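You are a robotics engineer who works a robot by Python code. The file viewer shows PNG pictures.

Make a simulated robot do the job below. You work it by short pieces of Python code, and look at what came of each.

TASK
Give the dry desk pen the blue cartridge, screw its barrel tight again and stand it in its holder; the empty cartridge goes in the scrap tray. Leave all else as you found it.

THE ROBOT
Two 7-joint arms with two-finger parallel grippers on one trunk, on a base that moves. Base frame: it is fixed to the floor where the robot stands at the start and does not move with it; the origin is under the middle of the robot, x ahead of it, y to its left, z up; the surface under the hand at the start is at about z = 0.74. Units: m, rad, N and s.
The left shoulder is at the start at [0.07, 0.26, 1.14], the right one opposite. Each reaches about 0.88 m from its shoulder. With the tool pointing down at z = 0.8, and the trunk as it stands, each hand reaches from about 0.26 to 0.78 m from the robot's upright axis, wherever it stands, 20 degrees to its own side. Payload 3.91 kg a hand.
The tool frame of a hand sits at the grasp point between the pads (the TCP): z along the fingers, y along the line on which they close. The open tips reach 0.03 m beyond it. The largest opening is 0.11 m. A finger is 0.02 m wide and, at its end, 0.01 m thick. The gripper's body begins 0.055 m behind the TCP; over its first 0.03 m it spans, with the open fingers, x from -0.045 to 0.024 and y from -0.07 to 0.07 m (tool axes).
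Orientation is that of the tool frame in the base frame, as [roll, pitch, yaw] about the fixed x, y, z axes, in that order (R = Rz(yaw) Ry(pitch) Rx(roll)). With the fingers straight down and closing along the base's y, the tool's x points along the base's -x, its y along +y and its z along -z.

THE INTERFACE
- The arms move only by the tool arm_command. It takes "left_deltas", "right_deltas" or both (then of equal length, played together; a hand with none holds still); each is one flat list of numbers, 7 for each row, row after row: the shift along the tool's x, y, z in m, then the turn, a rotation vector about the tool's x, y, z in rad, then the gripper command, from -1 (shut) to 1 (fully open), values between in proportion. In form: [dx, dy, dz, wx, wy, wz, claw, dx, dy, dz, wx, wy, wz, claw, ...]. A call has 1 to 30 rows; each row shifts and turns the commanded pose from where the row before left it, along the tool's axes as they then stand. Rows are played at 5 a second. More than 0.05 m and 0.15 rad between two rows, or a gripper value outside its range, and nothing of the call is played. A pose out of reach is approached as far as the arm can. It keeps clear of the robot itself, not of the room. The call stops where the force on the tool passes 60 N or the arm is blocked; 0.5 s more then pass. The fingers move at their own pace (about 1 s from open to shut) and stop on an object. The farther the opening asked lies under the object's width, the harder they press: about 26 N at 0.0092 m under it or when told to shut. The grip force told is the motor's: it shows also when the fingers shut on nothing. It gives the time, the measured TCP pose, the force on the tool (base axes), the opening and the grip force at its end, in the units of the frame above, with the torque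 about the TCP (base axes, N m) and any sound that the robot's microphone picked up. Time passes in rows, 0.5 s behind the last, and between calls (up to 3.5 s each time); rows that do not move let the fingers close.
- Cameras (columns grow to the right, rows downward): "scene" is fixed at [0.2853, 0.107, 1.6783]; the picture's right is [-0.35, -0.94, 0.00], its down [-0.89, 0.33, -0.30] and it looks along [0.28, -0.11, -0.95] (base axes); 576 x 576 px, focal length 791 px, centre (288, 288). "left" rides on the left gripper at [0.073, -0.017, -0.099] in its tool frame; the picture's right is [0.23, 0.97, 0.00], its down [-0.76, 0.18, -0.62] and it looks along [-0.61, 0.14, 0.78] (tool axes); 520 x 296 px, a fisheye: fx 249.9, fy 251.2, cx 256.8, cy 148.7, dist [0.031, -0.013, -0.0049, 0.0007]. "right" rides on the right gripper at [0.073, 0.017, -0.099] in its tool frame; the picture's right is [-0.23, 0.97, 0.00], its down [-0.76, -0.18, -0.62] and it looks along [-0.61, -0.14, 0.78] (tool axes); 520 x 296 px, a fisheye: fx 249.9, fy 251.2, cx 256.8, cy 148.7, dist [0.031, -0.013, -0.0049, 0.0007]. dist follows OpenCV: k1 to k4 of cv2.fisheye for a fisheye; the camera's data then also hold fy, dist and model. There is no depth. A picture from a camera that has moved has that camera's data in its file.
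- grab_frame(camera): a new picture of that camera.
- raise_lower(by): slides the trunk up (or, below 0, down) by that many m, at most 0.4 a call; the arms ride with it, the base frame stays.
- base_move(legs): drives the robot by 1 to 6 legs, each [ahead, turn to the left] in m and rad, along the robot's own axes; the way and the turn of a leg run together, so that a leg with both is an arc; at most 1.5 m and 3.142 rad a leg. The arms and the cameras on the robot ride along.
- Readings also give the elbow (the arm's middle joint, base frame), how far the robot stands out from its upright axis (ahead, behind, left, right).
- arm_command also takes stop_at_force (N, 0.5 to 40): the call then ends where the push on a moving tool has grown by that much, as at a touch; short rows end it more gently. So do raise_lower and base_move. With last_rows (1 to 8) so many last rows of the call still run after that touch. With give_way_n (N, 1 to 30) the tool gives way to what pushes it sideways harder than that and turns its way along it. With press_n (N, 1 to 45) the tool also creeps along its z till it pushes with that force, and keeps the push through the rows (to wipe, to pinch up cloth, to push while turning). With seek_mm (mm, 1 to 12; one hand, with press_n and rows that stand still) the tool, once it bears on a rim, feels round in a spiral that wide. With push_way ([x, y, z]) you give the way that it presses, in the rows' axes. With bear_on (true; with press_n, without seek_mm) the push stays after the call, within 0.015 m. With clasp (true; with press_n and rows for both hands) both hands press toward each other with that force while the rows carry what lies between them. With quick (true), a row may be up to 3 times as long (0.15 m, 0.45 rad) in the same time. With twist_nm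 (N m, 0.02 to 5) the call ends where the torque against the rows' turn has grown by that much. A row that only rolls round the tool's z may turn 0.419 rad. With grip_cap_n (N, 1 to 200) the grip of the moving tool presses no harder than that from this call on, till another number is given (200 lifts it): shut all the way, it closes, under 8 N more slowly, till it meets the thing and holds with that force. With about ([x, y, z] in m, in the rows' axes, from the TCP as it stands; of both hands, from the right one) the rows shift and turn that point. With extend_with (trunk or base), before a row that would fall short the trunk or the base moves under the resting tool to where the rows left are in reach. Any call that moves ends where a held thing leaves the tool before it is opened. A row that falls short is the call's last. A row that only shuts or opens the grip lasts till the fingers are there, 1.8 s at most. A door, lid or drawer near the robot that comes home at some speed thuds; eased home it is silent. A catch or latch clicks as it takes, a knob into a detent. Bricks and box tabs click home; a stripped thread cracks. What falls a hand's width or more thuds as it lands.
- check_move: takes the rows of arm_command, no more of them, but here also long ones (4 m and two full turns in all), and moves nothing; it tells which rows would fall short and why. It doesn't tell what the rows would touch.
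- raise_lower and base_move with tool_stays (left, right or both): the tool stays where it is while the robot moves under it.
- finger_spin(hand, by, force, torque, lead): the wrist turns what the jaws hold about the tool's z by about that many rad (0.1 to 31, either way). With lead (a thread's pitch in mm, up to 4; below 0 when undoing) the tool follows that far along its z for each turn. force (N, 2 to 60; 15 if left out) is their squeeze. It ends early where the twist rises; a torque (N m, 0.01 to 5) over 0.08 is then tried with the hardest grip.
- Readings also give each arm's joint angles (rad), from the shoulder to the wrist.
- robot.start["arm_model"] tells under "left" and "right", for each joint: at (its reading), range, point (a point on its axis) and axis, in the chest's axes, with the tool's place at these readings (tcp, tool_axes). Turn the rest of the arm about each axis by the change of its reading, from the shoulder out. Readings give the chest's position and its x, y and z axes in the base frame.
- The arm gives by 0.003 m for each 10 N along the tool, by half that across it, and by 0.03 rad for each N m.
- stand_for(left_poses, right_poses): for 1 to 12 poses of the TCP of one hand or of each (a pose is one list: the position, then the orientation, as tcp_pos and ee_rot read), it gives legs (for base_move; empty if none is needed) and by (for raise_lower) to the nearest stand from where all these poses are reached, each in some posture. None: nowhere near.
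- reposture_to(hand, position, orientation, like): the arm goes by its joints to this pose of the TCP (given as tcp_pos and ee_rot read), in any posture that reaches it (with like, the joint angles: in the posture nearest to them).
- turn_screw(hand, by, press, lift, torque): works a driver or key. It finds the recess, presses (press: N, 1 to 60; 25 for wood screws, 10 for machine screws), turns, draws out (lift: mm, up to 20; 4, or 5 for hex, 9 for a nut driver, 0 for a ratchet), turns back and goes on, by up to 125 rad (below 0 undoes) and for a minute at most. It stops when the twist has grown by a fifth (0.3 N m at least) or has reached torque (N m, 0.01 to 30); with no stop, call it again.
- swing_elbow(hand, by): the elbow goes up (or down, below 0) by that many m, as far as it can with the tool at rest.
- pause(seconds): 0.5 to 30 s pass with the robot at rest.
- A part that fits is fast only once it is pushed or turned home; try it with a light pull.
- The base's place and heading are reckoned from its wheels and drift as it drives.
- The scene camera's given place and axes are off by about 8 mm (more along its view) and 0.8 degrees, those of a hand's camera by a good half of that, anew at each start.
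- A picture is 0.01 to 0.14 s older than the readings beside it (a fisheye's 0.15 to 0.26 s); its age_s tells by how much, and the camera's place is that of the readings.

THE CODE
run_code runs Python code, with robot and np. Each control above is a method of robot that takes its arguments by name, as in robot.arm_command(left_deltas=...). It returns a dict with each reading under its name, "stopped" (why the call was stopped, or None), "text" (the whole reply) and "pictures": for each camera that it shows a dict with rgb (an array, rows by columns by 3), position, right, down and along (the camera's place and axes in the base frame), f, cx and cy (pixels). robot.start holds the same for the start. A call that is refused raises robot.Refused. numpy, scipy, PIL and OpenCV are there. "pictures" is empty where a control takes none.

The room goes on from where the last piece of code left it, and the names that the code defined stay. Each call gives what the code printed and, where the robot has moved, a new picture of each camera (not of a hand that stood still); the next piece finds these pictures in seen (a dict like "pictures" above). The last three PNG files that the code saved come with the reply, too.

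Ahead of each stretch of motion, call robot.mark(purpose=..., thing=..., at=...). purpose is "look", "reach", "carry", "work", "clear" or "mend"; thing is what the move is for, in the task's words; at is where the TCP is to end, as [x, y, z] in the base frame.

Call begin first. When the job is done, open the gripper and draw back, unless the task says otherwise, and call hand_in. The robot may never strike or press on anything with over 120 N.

Request:
begin()

```text
The code runs in /workdir/runs/start0.
time: 0.0
left_tcp_pos: [0.5318, 0.3433, 1.0108]
left_ee_rot: [-3.141, -0.001, 3.141]
left_ft_force: [-0.9, -0.2, -0.1]
left_torque: [0.01, 0.01, 0.01]
left_finger_gap: 0.1101
left_grip_force: 0.0
left_joint angles: [2.108, 0.712, -2.0, 1.7, -1.459, 0.387, 2.492]
left_elbow: [0.34, 0.4847, 1.285]
right_tcp_pos: [0.5188, -0.2133, 1.0292]
right_ee_rot: [3.141, 0.0, -3.141]
right_ft_force: [-1.0, 0.2, -0.5]
right_torque: [0.0, 0.01, 0.02]
right_finger_gap: 0.1099
right_grip_force: 0.0
right_joint angles: [2.073, 0.487, -1.838, 1.778, -1.459, 0.426, 2.827]
right_elbow: [0.3793, -0.4102, 1.2995]
trunk travel left (down, up): [-0.65, 0.29]
robot x, y, heading: [-0.0002, 0.0002, 0.005]
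stands out: [0.586, 0.284, 0.566, 0.482]
chest position: [-0.0005, -0.0001, 1.1397]
chest axes: [[1.0, 0.0, -0.0002], [0.0, 1.0, -0.0001], [0.0002, 0.0001, 1.0]]
at 0 s; pictures: scene, right, left
```

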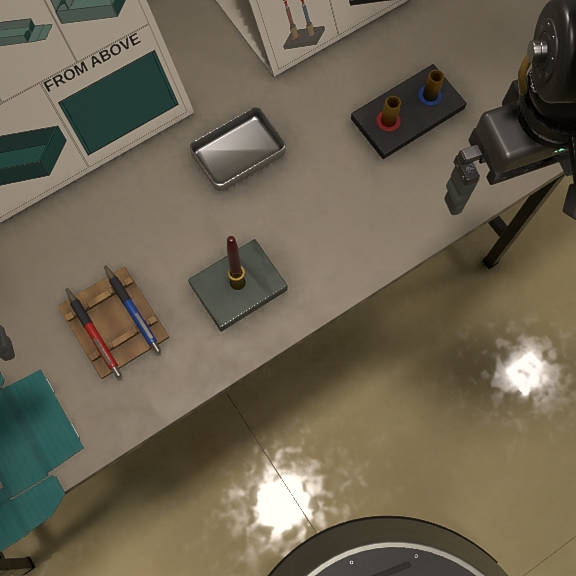

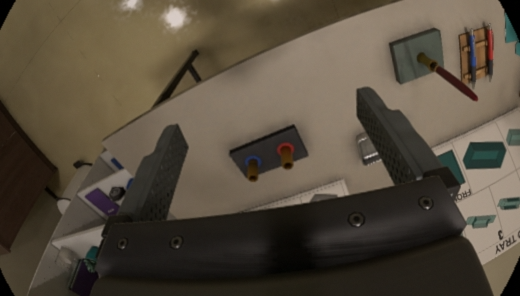

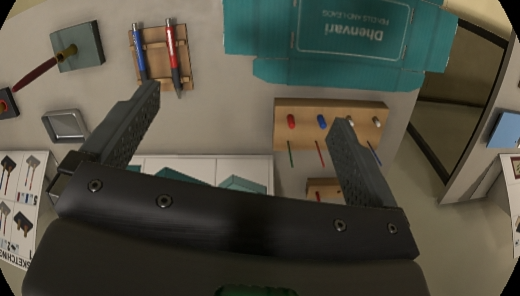

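```python
from PIL import Image
import os
print(os.getcwd())
print(robot.start.keys())
P=robot.start['pictures']
for k,v in P.items():
    print(k,{a:(b if a!='rgb' else b.shape) for a,b in v.items()})
def up(rgb,name,box=None,s=3):
    im=Image.fromarray(rgb.astype(np.uint8))
    if box: im=im.crop(box)
    im=im.resize((int(im.width*s),int(im.height*s)),Image.LANCZOS); im.save(name)
up(P['scene']['rgb'],'a.png',None,2.5)
up(P['right']['rgb'],'b.png',None,3)
up(P['left']['rgb'],'c.png',None,3)
print(robot.start['arm_model'])
```

```text
/workdir/runs/start0
dict_keys(['stopped', 'text', 'time', 'left_tcp_pos', 'left_ee_rot', 'left_ft_force', 'left_torque', 'left_finger_gap', 'left_grip_force', 'left_joint angles', 'left_elbow', 'right_tcp_pos', 'right_ee_rot', 'right_ft_force', 'right_torque', 'right_finger_gap', 'right_grip_force', 'right_joint angles', 'right_elbow', 'trunk travel left (down, up)', 'robot x, y, heading', 'stands out', 'chest position', 'chest axes', 'pictures', 'arm_model'])
scene {'position': array([0.2853, 0.107 , 1.6783]), 'right': array([-0.3486, -0.9373,  0.    ]), 'down': array([-0.8934,  0.3323, -0.3023]), 'along': array([ 0.2833, -0.1054, -0.9532]), 'f': 791.3, 'cx': 288.0, 'cy': 288.0, 'age_s': 0.081, 'rgb': (576, 576, 3)}
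right {'position': array([ 0.4455, -0.1961,  1.1289]), 'right': array([2.267e-01, 9.739e-01, 1.000e-04]), 'down': array([ 0.7626, -0.1775,  0.622 ]), 'along': array([ 0.6058, -0.1409, -0.783 ]), 'f': 249.9, 'cx': 256.8, 'cy': 148.7, 'fy': 251.2, 'dist': array([ 0.031 , -0.013 , -0.0049,  0.0007]), 'model': 'fisheye', 'age_s': 0.161, 'rgb': (296, 520, 3)}
left {'position': array([0.4596, 0.3247, 1.1097]), 'right': array([-0.227 ,  0.9739,  0.    ]), 'down': array([0.7625, 0.1778, 0.6221]), 'along': array([ 0.6058,  0.1413, -0.783 ]), 'f': 249.9, 'cx': 256.8, 'cy': 148.7, 'fy': 251.2, 'dist': array([ 0.031 , -0.013 , -0.0049,  0.0007]), 'model': 'fisheye', 'age_s': 0.222, 'rgb': (296, 520, 3)}
{'left': {'at': [2.10766, 0.71157, -1.99945, 1.69925, -1.45997, 0.38694, 2.49303], 'range': [[-1.15192, 2.96706], [-0.40143, 2.56563], [-2.56563, 2.56563], [0.03491, 2.51327], [-1.46608, 1.46608], [-2.00713, 2.00713], [-3.00197, 3.00197]], 'point': [[0.0698, 0.1877, 0.0001], [0.0698, 0.2601, 0.0001], [0.1437, 0.3342, 0.0441], [0.3384, 0.4858, 0.1451], [0.5084, 0.3252, 0.133], [0.5317, 0.3429, 0.0612], [0.5317, 0.3429, 0.0062]], 'axis': [[0.0, -1.0, -0.0001], [-0.5116, 0.0, 0.8593], [-0.6507, -0.653, -0.3874], [0.2321, 0.3148, -0.9204], [-0.738, -0.5594, -0.3774], [-0.6041, 0.7969, 0.0], [0.0, 0.0, 1.0]], 'slides': [False, False, False, False, False, False, False], 'tcp': [0.5317, 0.3429, -0.1288], 'tool_axes': [[-1.0, -0.0001, 0.0], [-0.0001, 1.0, 0.0], [0.0, 0.0, -1.0]]}, 'right': {'at': [2.07275, 0.48642, -1.83731, 1.77797, -1.45997, 0.42673, 2.82674], 'range': [[-1.15192, 2.96706], [-0.40143, 2.56563], [-2.56563, 2.56563], [0.03491, 2.51327], [-1.46608, 1.46608], [-2.00713, 2.00713], [-3.00197, 3.00197]], 'point': [[0.0698, -0.1879, 0.0001], [0.0698, -0.2602, 0.0001], [0.1577, -0.3133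, 0.0484], [0.3792, -0.4107, 0.1606], [0.4876, -0.2034, 0.15], [0.5181, -0.2134, 0.0794], [0.518, -0.2134, 0.0244]], 'axis': [[0.0, -1.0, -0.0001], [0.4813, 0.0001, -0.8766], [0.7749, -0.4675, 0.4254], [-0.3564, 0.2327, 0.9049], [0.8657, -0.282, 0.4135], [0.3098, 0.9508, -0.0002], [-0.0004, -0.0001, -1.0]], 'slides': [False, False, False, False, False, False, False], 'tcp': [0.518, -0.2134, -0.1106], 'tool_axes': [[-1.0, 0.0001, 0.0004], [0.0001, 1.0, -0.0001], [-0.0004, -0.0001, -1.0]]}}
at 0 s; pictures: a.png, b.png, c.png
```

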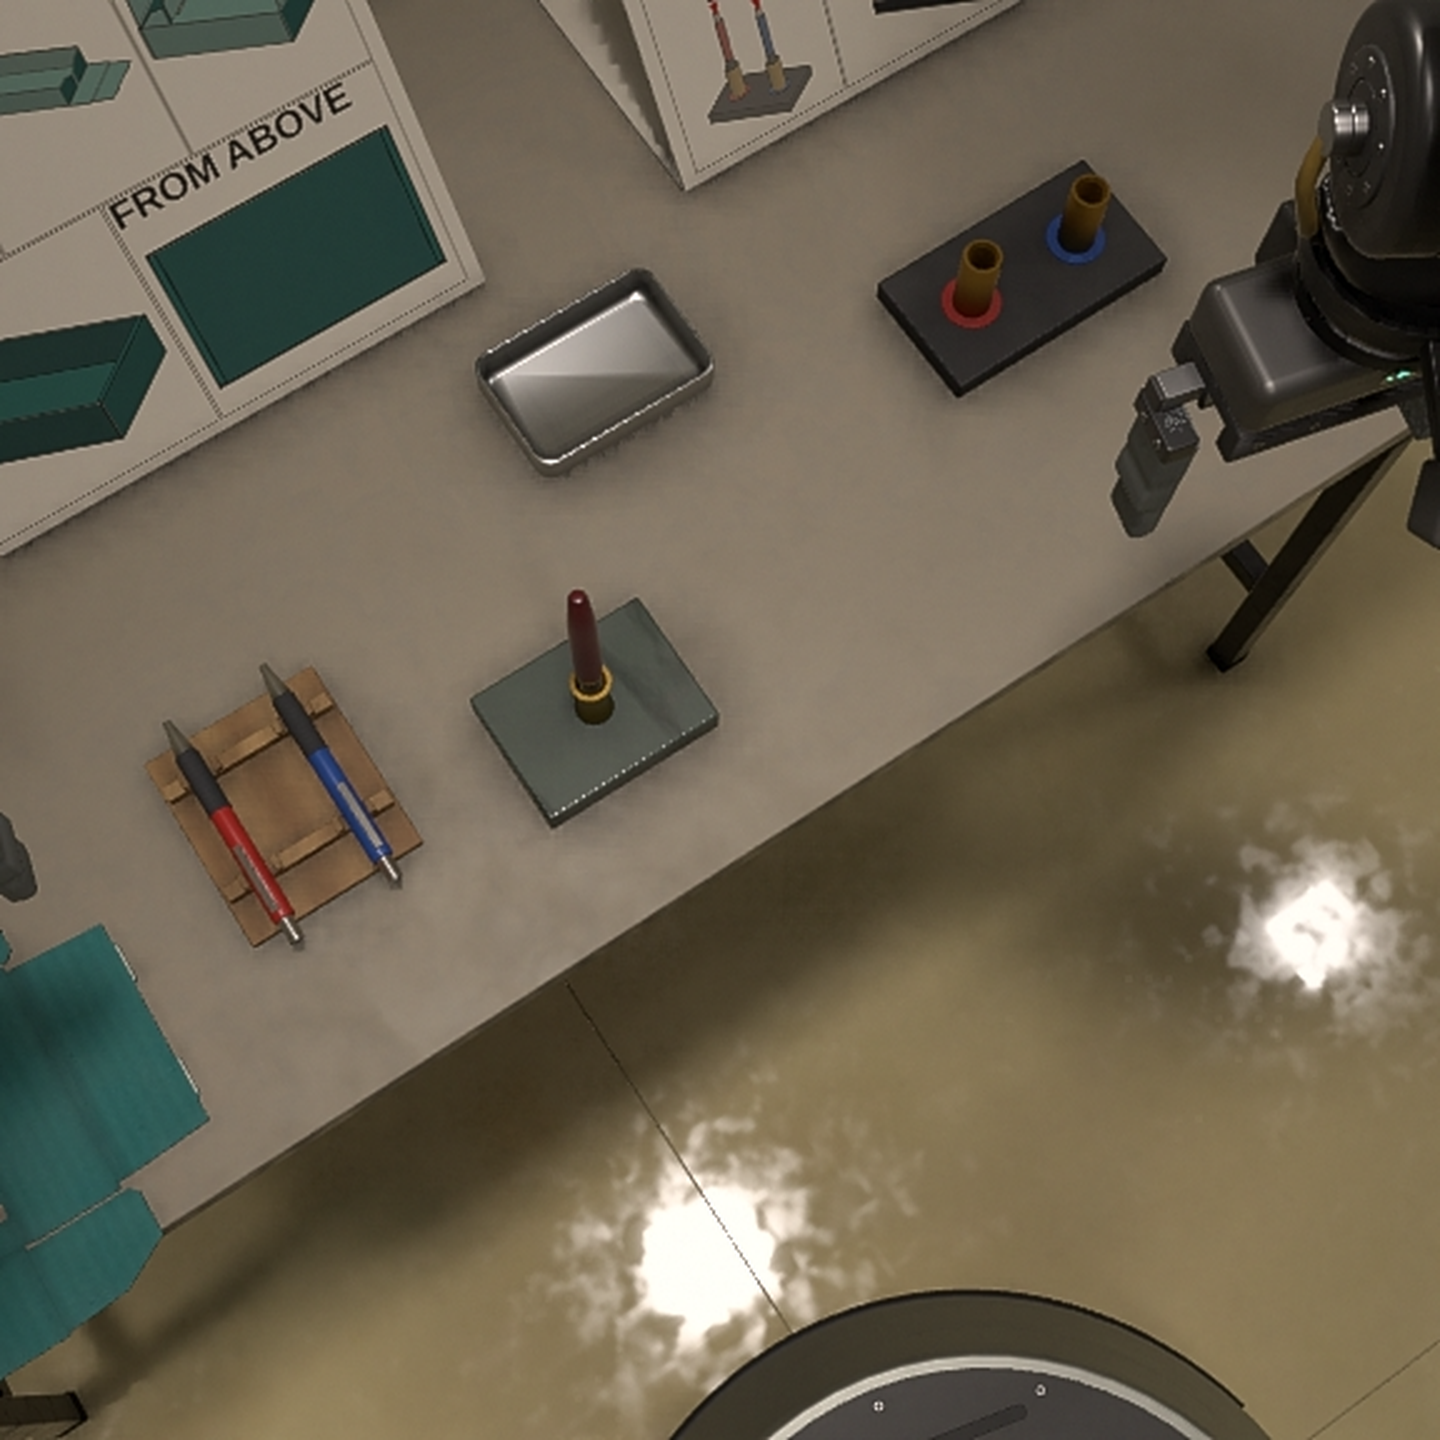

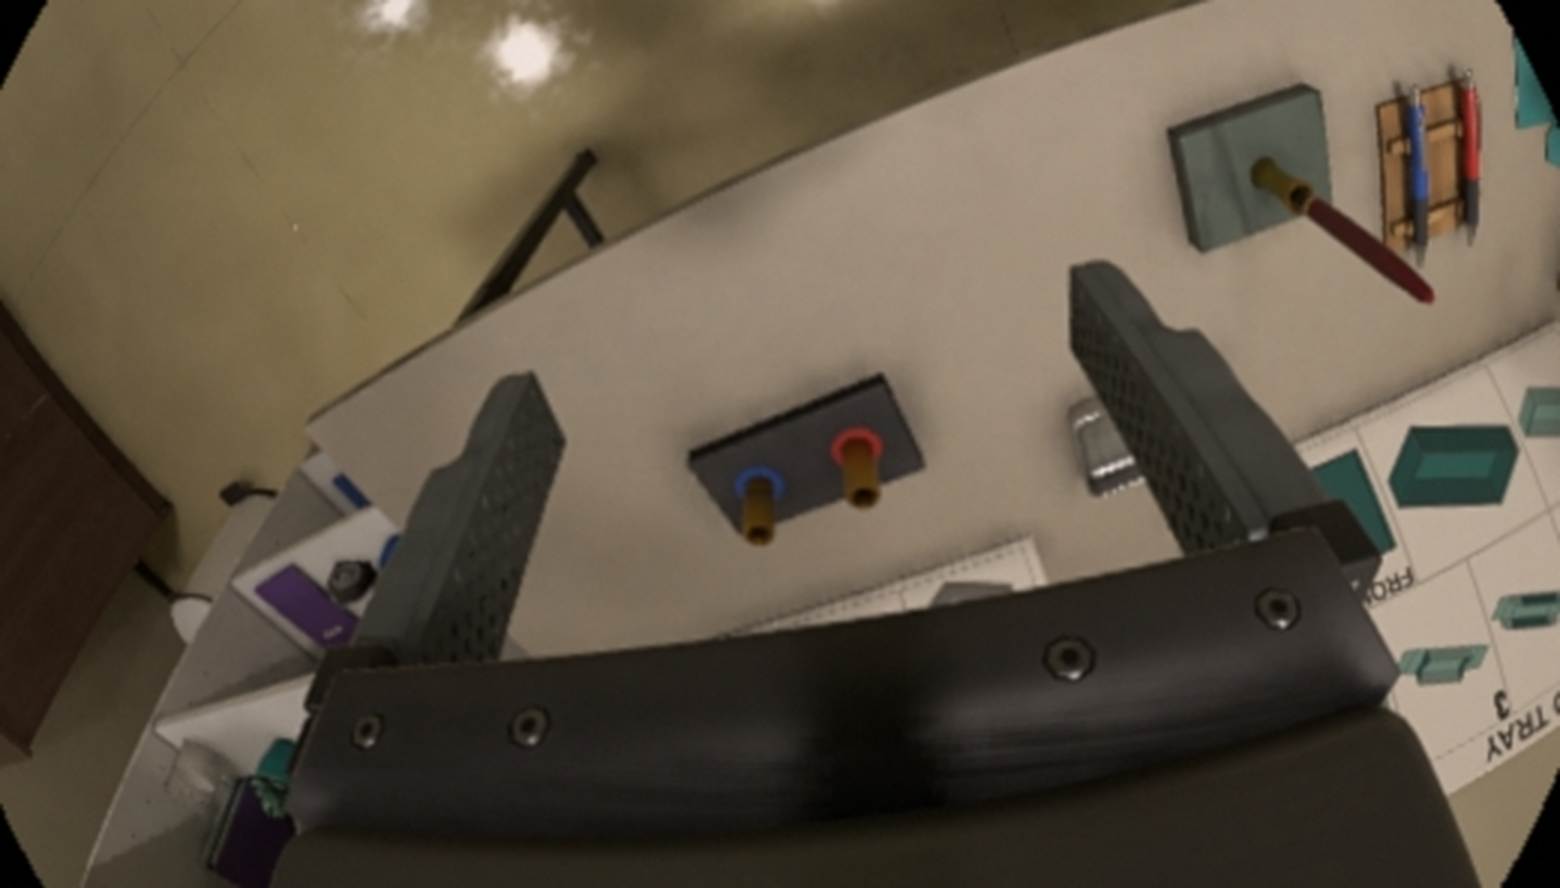

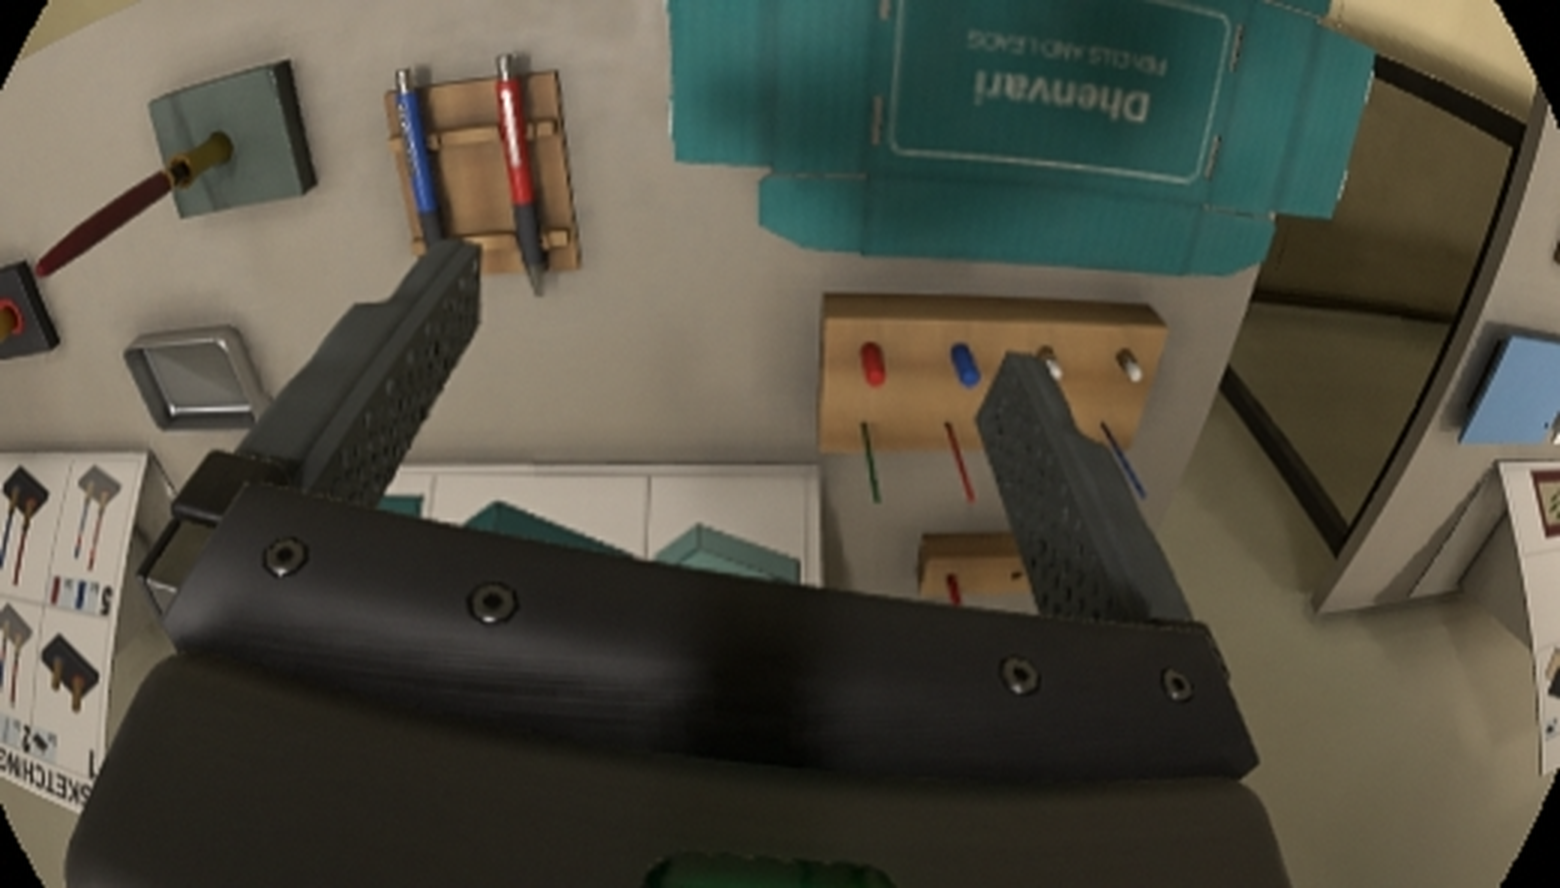

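```python
import cv2
from scipy.spatial.transform import Rotation as Rot
np.set_printoptions(precision=4,suppress=True,linewidth=160)
def camR(c): 
    M=np.array([c['right'],c['down'],c['along']]).T
    u,_,vt=np.linalg.svd(M); return u@vt
def ray(c,u,v):
    if c.get('model')=='fisheye':
        x=(u-c['cx'])/c['f']; y=(v-c['cy'])/c['fy']; td=np.hypot(x,y); k=c['dist']; t=td
        for _ in range(20):
            f=t*(1+k[0]*t**2+k[1]*t**4+k[2]*t**6+k[3]*t**8)-td
            t-=f/(1+3*k[0]*t**2+5*k[1]*t**4+7*k[2]*t**6+9*k[3]*t**8)
        d=np.array([np.sin(t)*x/max(td,1e-9),np.sin(t)*y/max(td,1e-9),np.cos(t)])
    else:
        d=np.array([(u-c['cx'])/c['f'],(v-c['cy'])/c['f'],1.]); d/=np.linalg.norm(d)
    return camR(c)@d
def proj(c,p):
    q=(np.asarray(p,float)-c['position'])@camR(c)
    if c.get('model')=='fisheye':
        r=np.hypot(q[...,0],q[...,1]); t=np.arctan2(r,q[...,2]); k=c['dist']
        td=t*(1+k[0]*t**2+k[1]*t**4+k[2]*t**6+k[3]*t**8); r=np.maximum(r,1e-12)
        return np.stack([c['cx']+c['f']*td*q[...,0]/r,c['cy']+c['fy']*td*q[...,1]/r],-1)
    return np.stack([c['cx']+c['f']*q[...,0]/q[...,2],c['cy']+c['f']*q[...,1]/q[...,2]],-1)
def onz(c,u,v,z):
    d=ray(c,u,v); return c['position']+d*(z-c['position'][2])/d[2]
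def tri(obs):
    A=np.zeros((3,3));b=np.zeros(3)
    for c,u,v in obs:
        d=ray(c,u,v);M=np.eye(3)-np.outer(d,d);A+=M;b+=M@c['position']
    p=np.linalg.solve(A,b)
    return p,[np.round(proj(c,p)-[u,v],1) for c,u,v in obs]
def view(c,target,name,fov=20,size=900,upv=(0,0,1)):
    d=np.asarray(target,float)-c['position']; d/=np.linalg.norm(d)
    r=np.cross(d,upv); r/=np.linalg.norm(r); dn=np.cross(d,r)
    f=size/2/np.tan(np.radians(fov)/2)
    U,V=np.meshgrid(np.arange(size)-size/2,np.arange(size)-size/2)
    pts=c['position']+d+U[...,None]/f*r+V[...,None]/f*dn
    uv=proj(c,pts).astype(np.float32)
    im=cv2.remap(c['rgb'].astype(np.uint8),uv[...,0],uv[...,1],cv2.INTER_CUBIC)
    if name: Image.fromarray(im).save(name)
    return im
def avg(cam,n=8):
    fr=[robot.grab_frame(camera=cam)['pictures'][cam] for _ in range(n)]
    c=dict(fr[-1]); c['rgb']=np.mean([f['rgb'].astype(float) for f in fr],0); return c
def crop(c,name,box,s=8,gain=1.0,gamma=1.0,marks=None):
    x0,y0,x1,y1=box
    a=np.clip(255*(c['rgb'][y0:y1,x0:x1]*gain/255.)**gamma,0,255).astype(np.uint8)
    im=cv2.resize(a,None,fx=s,fy=s,interpolation=cv2.INTER_CUBIC)
    step=10 if (x1-x0)<160 else 20
    for x in range((x0//step+1)*step,x1,step):
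        X=int((x-x0+.5)*s); cv2.line(im,(X,0),(X,8),(255,255,0),1); cv2.putText(im,str(x),(X-12,20),0,0.4,(255,255,0),1)
    for y in range((y0//step+1)*step,y1,step):
        Y=int((y-y0+.5)*s); cv2.line(im,(0,Y),(8,Y),(255,255,0),1); cv2.putText(im,str(y),(10,Y+4),0,0.4,(255,255,0),1)
    if marks is not None:
        for m in marks:
            cv2.drawMarker(im,(int((m[0]-x0+.5)*s),int((m[1]-y0+.5)*s)),(0,255,0),cv2.MARKER_CROSS,9,1)
    if name: Image.fromarray(im).save(name)
    return im
S0=avg('scene');L0=avg('left');R0=avg('right')
print(robot.grab_frame(camera='scene')['text'])
crop(L0,'a.png',(260,85,420,215),8,gamma=.8)
crop(S0,'b.png',(180,225,300,340),9,gamma=.8)
crop(R0,'c.png',(380,20,500,110),10,gamma=.8)
for n,(u,v) in dict(holder=(237,285),tray=(238,150),stand=(408,110)).items(): print(n,onz(S0,u,v,0.75))
for n,(u,v) in dict(rack1=(330,120),rack2=(325,190),blue=(321,118),table2=(470,150)).items(): print(n,onz(L0,u,v,0.76))
```

```text
taken
holder [0.5868 0.0619 0.75  ]
tray [ 0.7607 -0.0003  0.75  ]
stand [ 0.7377 -0.231   0.75  ]
rack1 [0.6423 0.494  0.76  ]
rack2 [0.8061 0.5548 0.76  ]
blue [0.6426 0.4772 0.76  ]
table2 [0.6199 0.878  0.76  ]
at 0 s; pictures: a.png, b.png, c.png
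```

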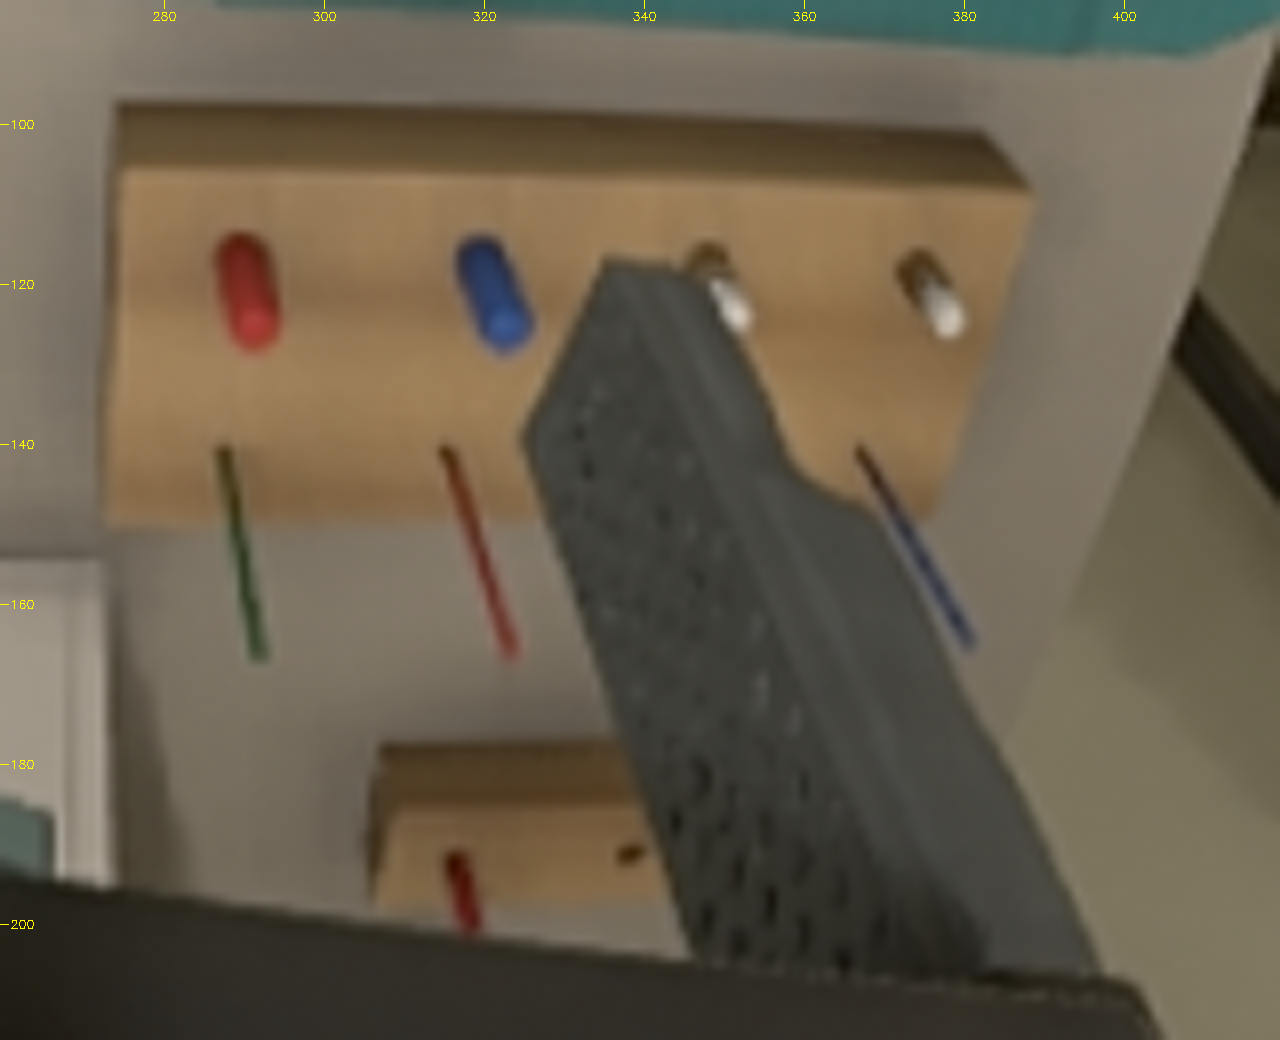

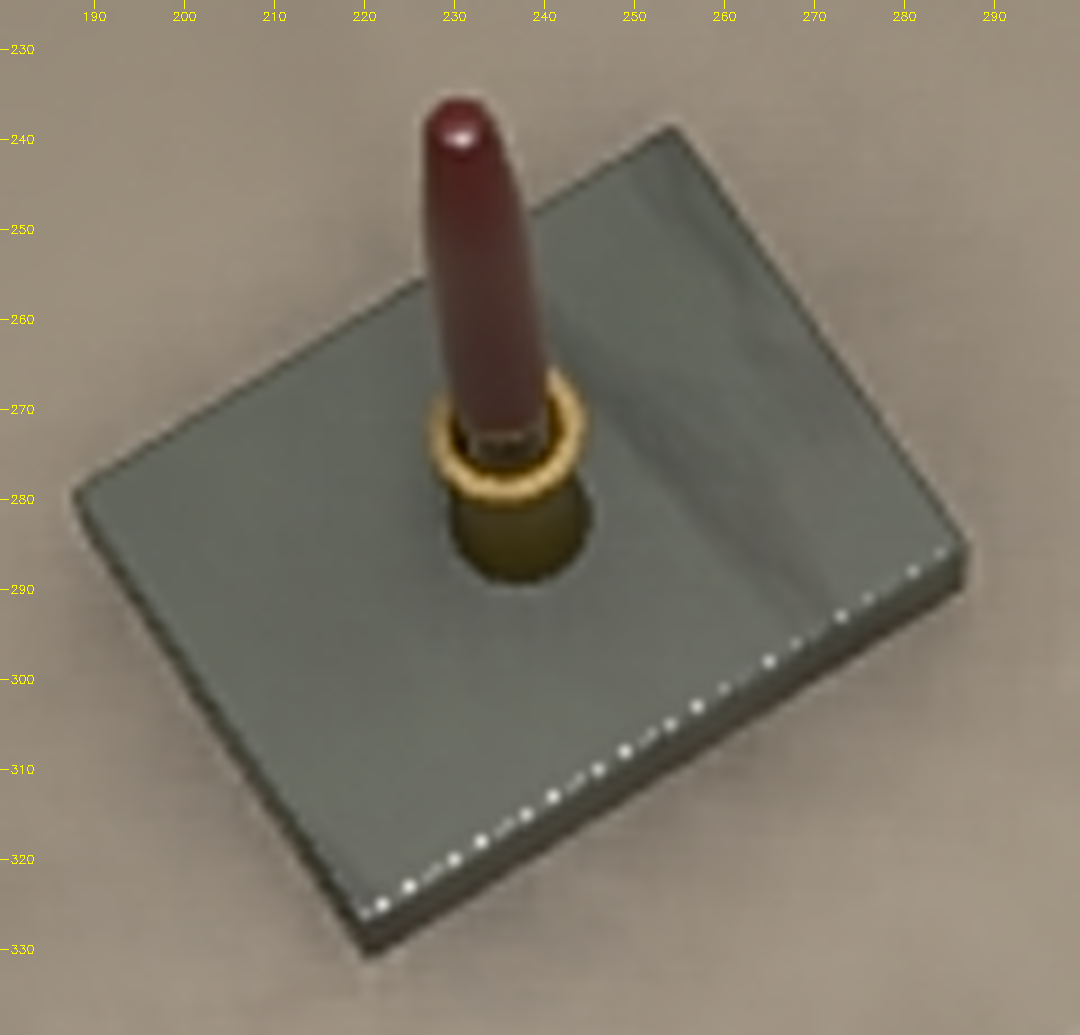

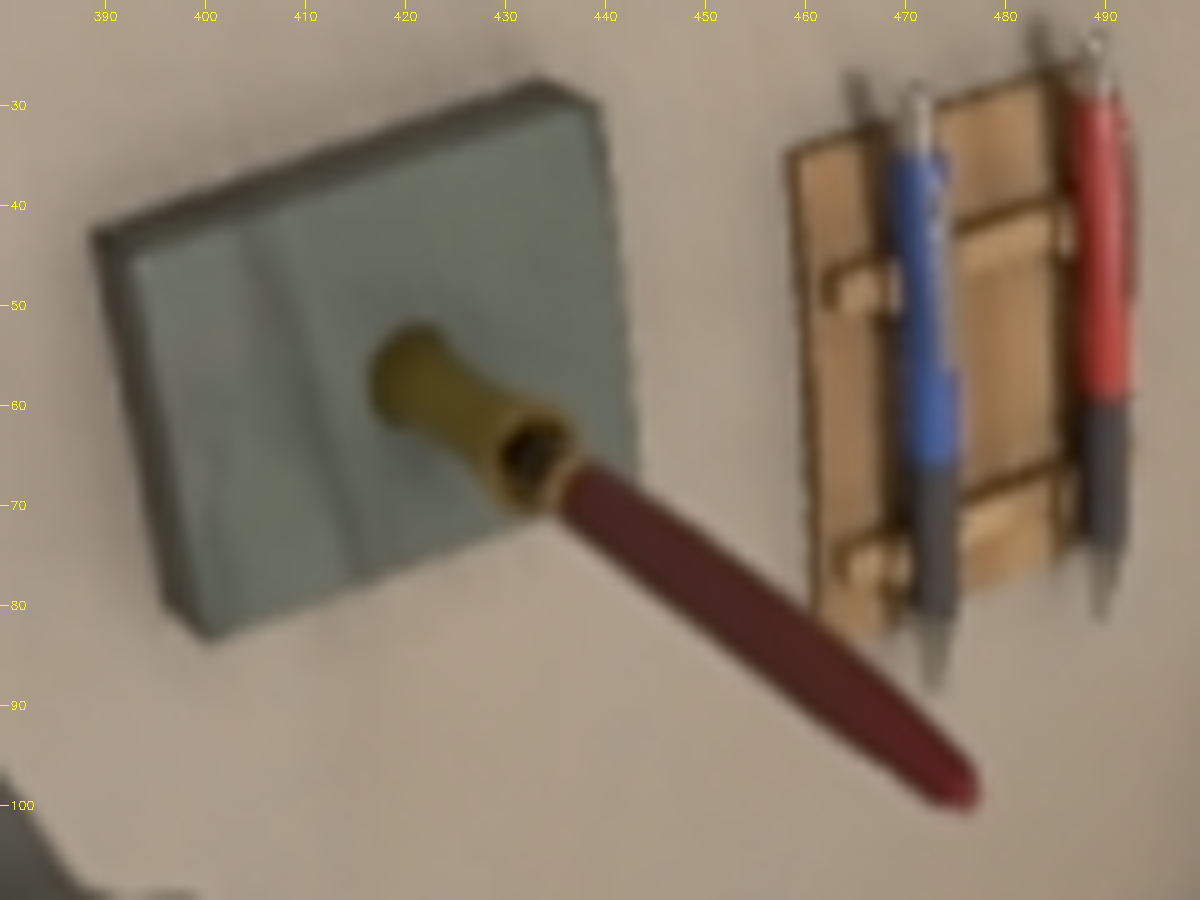

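```python
def ortho(c,z,xr,yr,res=0.001):
    xs=np.arange(xr[1],xr[0],-res); ys=np.arange(yr[1],yr[0],-res)
    X,Y=np.meshgrid(xs,ys,indexing='ij')
    pts=np.stack([X,Y,np.full_like(X,z)],-1)
    uv=proj(c,pts).astype(np.float32)
    im=cv2.remap(np.clip(c['rgb'],0,255).astype(np.uint8),uv[...,0],uv[...,1],cv2.INTER_CUBIC)
    for x in np.arange(np.ceil(xr[0]*10)/10,xr[1],0.1):
        r=int((xr[1]-x)/res); cv2.line(im,(0,r),(12,r),(255,255,0),1); cv2.putText(im,'%.1f'%x,(14,r+4),0,0.45,(255,255,0),1)
    for y in np.arange(np.ceil(yr[0]*10)/10,yr[1],0.1):
        r=int((yr[1]-y)/res); cv2.line(im,(r,0),(r,12),(255,255,0),1); cv2.putText(im,'%.1f'%y,(r-12,26),0,0.45,(255,255,0),1)
    return im
Image.fromarray(ortho(L0,0.74,(0.2,1.2),(-0.4,1.3),0.0012)).save('a.png')
Image.fromarray(ortho(S0,0.74,(0.2,1.2),(-0.7,0.8),0.0012)).save('b.png')
crop(L0,'c.png',(0,10,120,110),10,gamma=.8)
print('top',tri([(S0,230.3,238.5),(R0,475.5,98.5),(L0,14.5,90)]))
print('rim',tri([(S0,236,272),(R0,432.7,65.2),(L0,59.5,56.7)]))
print('foot',tri([(S0,237.3,281.5),(R0,420.7,57),(L0,72.5,49.5)]))
```

```text
top (array([0.5943, 0.055 , 0.9063]), [array([ 1.4, -7.8]), array([ 1.9, -5.2]), array([ 1.2, -0.6])])
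rim (array([0.5929, 0.0541, 0.8013]), [array([ 2.8, -7.3]), array([ 1.9, -4.1]), array([ 1.9, -0.4])])
foot (array([0.5934, 0.0541, 0.7648]), [array([ 3.2, -7.2]), array([ 2. , -3.4]), array([ 2.1, -0.8])])
at 0 s; pictures: a.png, b.png, c.png
```

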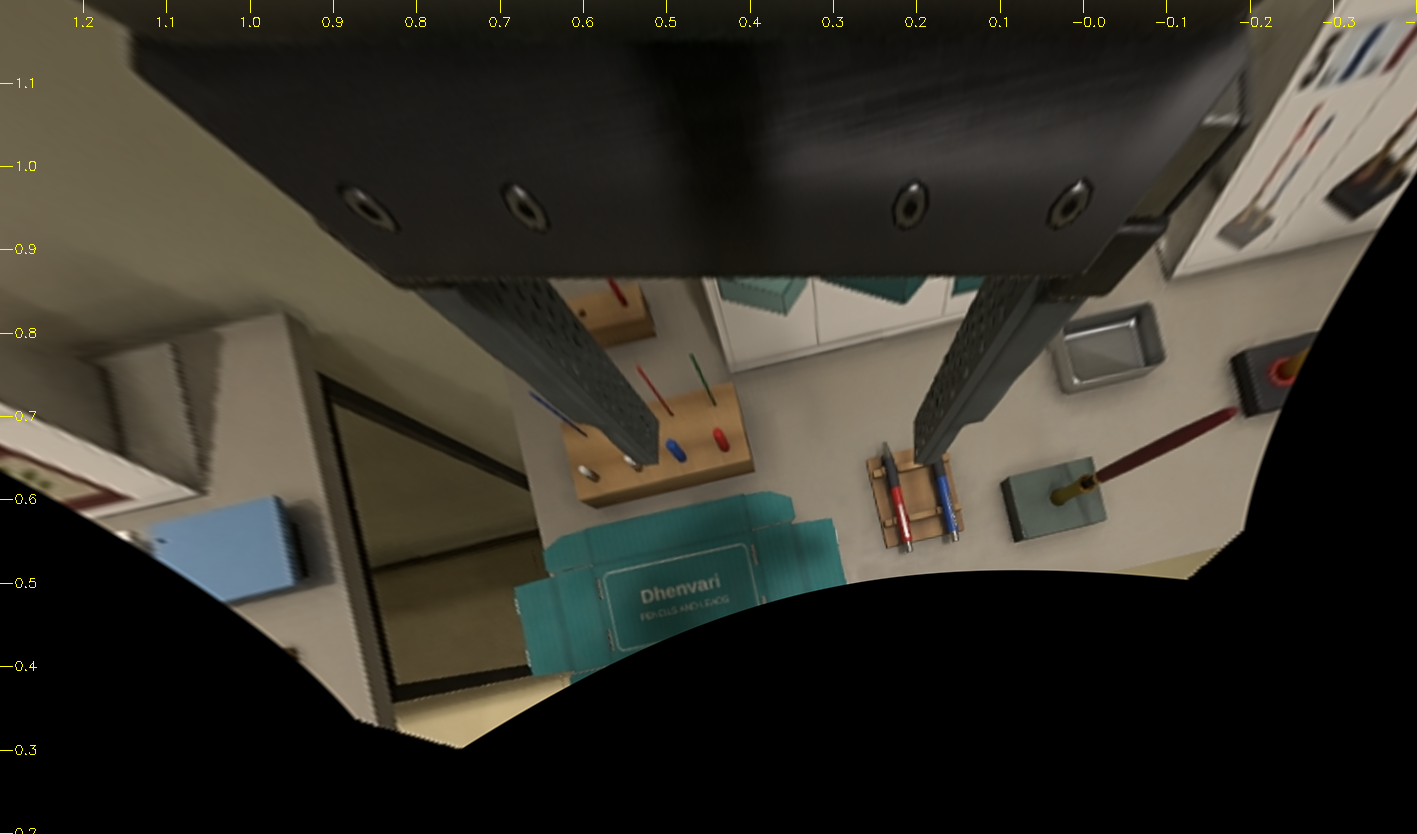

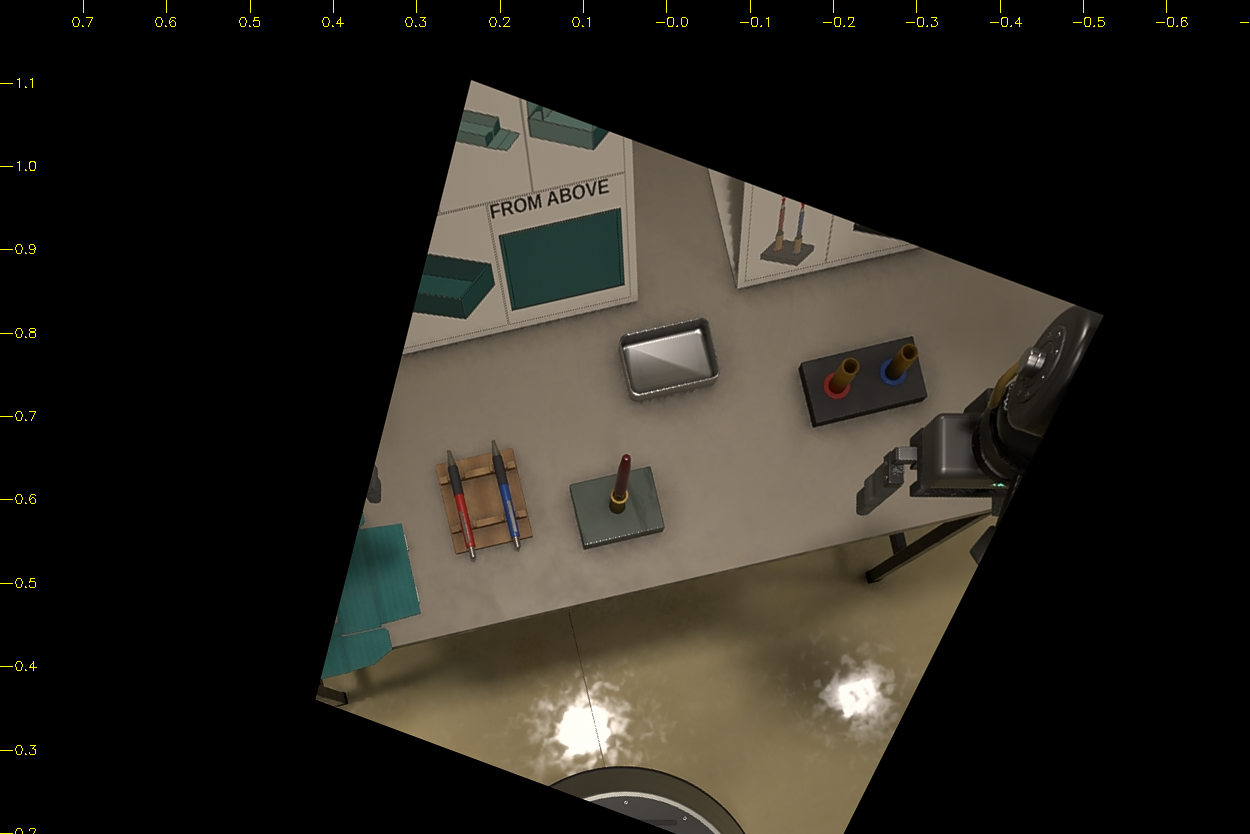

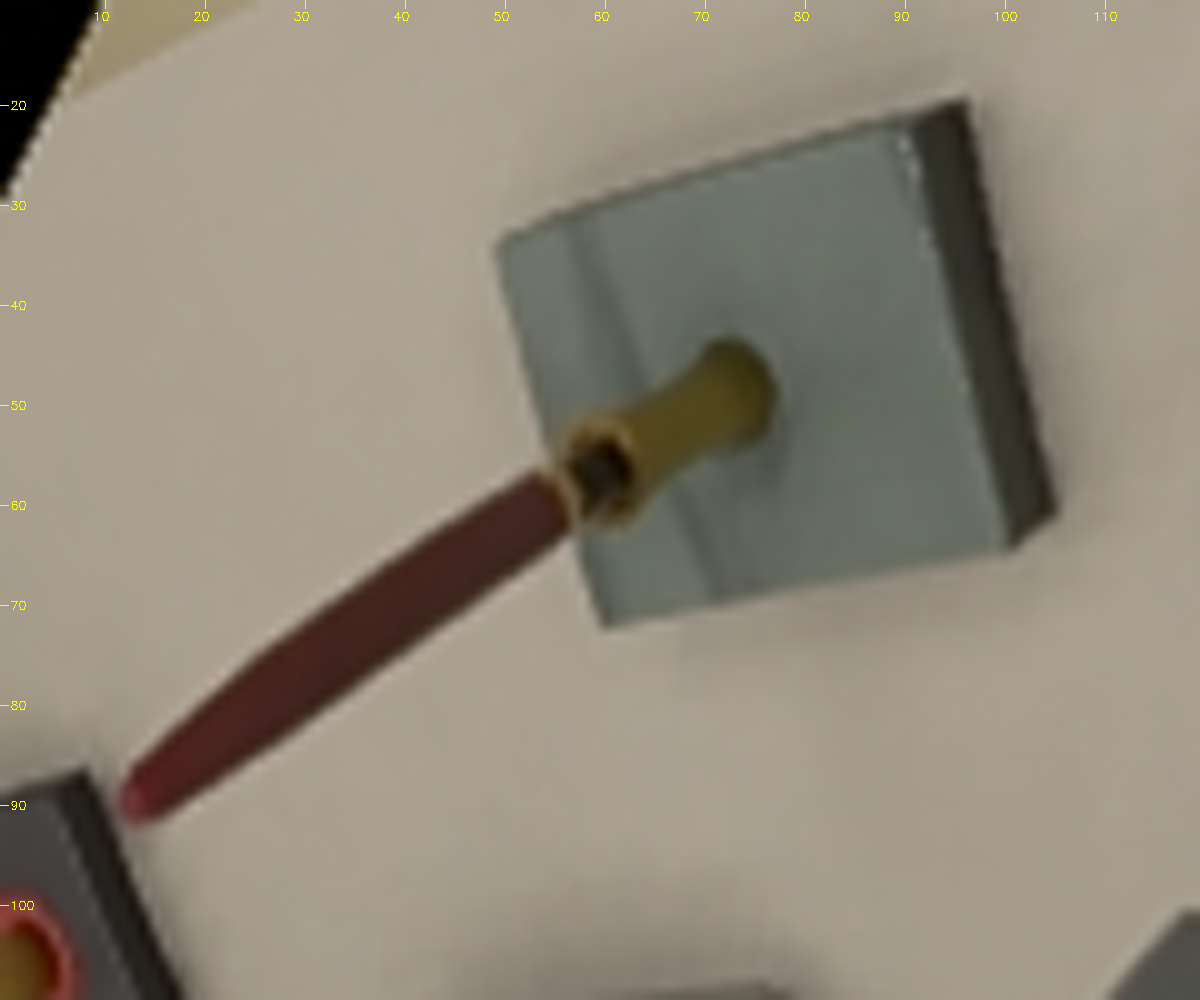

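```python
from scipy.optimize import least_squares
AM=robot.start['arm_model']
def fk(h,q,full=False):
    m=AM[h]; R=np.eye(3); t=np.zeros(3); pts=[]
    for i in range(7):
        p=np.array(m['point'][i]); a=np.array(m['axis'][i]); a=a/np.linalg.norm(a)
        pts.append(R@p+t)
        Ri=cv2.Rodrigues(a*(q[i]-m['at'][i]))[0]
        t=t+R@(p-Ri@p); R=R@Ri
    T=R@np.array(m['tool_axes']).T
    P=R@np.array(m['tcp'])+t
    return (P,T,np.array(pts)) if full else (P,T)
def ik(h,p,R,q0=None,w=0.002):
    m=AM[h]; lo,hi=np.array(m['range']).T; lo=lo+0.005; hi=hi-0.005
    q0=np.clip(np.array(m['at'] if q0 is None else q0),lo+1e-4,hi-1e-4)
    def f(q):
        P,T=fk(h,q); return np.r_[P-p,0.2*cv2.Rodrigues(R.T@T)[0].ravel(),w*(q-q0)]
    s=least_squares(f,q0,bounds=(lo,hi),max_nfev=60)
    return s.x,np.linalg.norm(s.fun[:3]),np.linalg.norm(s.fun[3:6])/0.2
def Rz(a): return Rot.from_euler('z',a).as_matrix()
def Ry(a): return Rot.from_euler('y',a).as_matrix()
def Rx(a): return Rot.from_euler('x',a).as_matrix()
D0=np.diag([-1.,1,-1])
def down(yaw,lean=0): return Rz(yaw)@Ry(-lean)@D0
def eul(R): return Rot.from_matrix(R).as_euler('xyz')
for dz in (-0.33,-0.25,-0.18,-0.1):
  for lean in (0,0.35):
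    out=[]
    for az in (-0.6,0,0.4,0.8):
        q=None;best=0
        for r in np.arange(0.45,0.9,0.01):
            p=np.array([0.07+r*np.cos(az),0.26+r*np.sin(az),dz])
            q,e,er=ik('left',p,down(az,lean),q)
            if e<0.001 and er<0.01: best=r
            elif best: break
        out.append(round(best,2))
    print(dz,lean,out)
pose=lambda p,R:list(map(float,p))+list(map(float,eul(R)))
r=robot.stand_for(left_poses=[pose([0.594,0.055,0.9],down(-0.3)),pose([0.8,0.62,0.81],down(0.3)),pose([0.75,0.01,0.80],down(-0.3))])
print(r)
```

```text
-0.33 0 [np.float64(0.6), np.float64(0.64), np.float64(0.64), np.float64(0.64)]
-0.33 0.35 [np.float64(0.69), np.float64(0.72), np.float64(0.72), np.float64(0.72)]
-0.25 0 [np.float64(0.61), np.float64(0.64), np.float64(0.64), np.float64(0.63)]
-0.25 0.35 [np.float64(0.7), np.float64(0.73), np.float64(0.73), np.float64(0.73)]
-0.18 0 [np.float64(0.61), np.float64(0.63), np.float64(0.63), np.float64(0.62)]
-0.18 0.35 [np.float64(0.7), np.float64(0.73), np.float64(0.72), np.float64(0.72)]
-0.1 0 [np.float64(0.6), np.float64(0.61), np.float64(0.6), 0]
-0.1 0.35 [np.float64(0.69), np.float64(0.71), np.float64(0.71), np.float64(0.7)]
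{'stopped': None, 'text': 'legs: [[0.0, 0.464], [0.3354, 0.0], [0.0, -0.464]]\nby: -0.1', 'legs': [[0.0, 0.464], [0.3354, 0.0], [0.0, -0.464]], 'by': -0.1, 'pictures': {}}
at 0 s; pictures: scene
```

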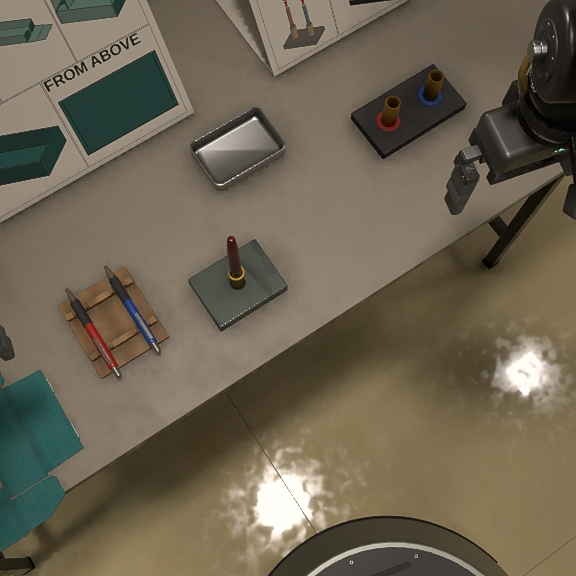

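```python
crop(R0,'a.png',(400,100,520,280),6,gamma=.8)
crop(S0,'b.png',(0,0,220,220),5,gamma=.8)
crop(L0,'c.png',(0,130,290,280),4,gamma=.8)
for z in (0.76,0.77,0.78): print(z,onz(L0,316.5,191.5,z),onz(L0,338,191,z),onz(L0,307,185,z))
print(onz(L0,307,177.5,0.74),onz(L0,274,97,0.74),onz(L0,274.5,105.5,0.77))
print('foot',onz(S0,30,565,0.0))
```

```text
0.76 [0.8142 0.5381 0.76  ] [0.8036 0.5855 0.76  ] [0.7993 0.5102 0.76  ]
0.77 [0.804 0.532 0.77 ] [0.7938 0.578  0.77  ] [0.7896 0.5049 0.77  ]
0.78 [0.7939 0.5259 0.78  ] [0.7839 0.5706 0.78  ] [0.7799 0.4996 0.78  ]
[0.797  0.5125 0.74  ] [0.6341 0.3944 0.74  ] [0.6338 0.3933 0.77  ]
foot [0.4188 0.6086 0.    ]
at 0 s; pictures: a.png, b.png, c.png
```

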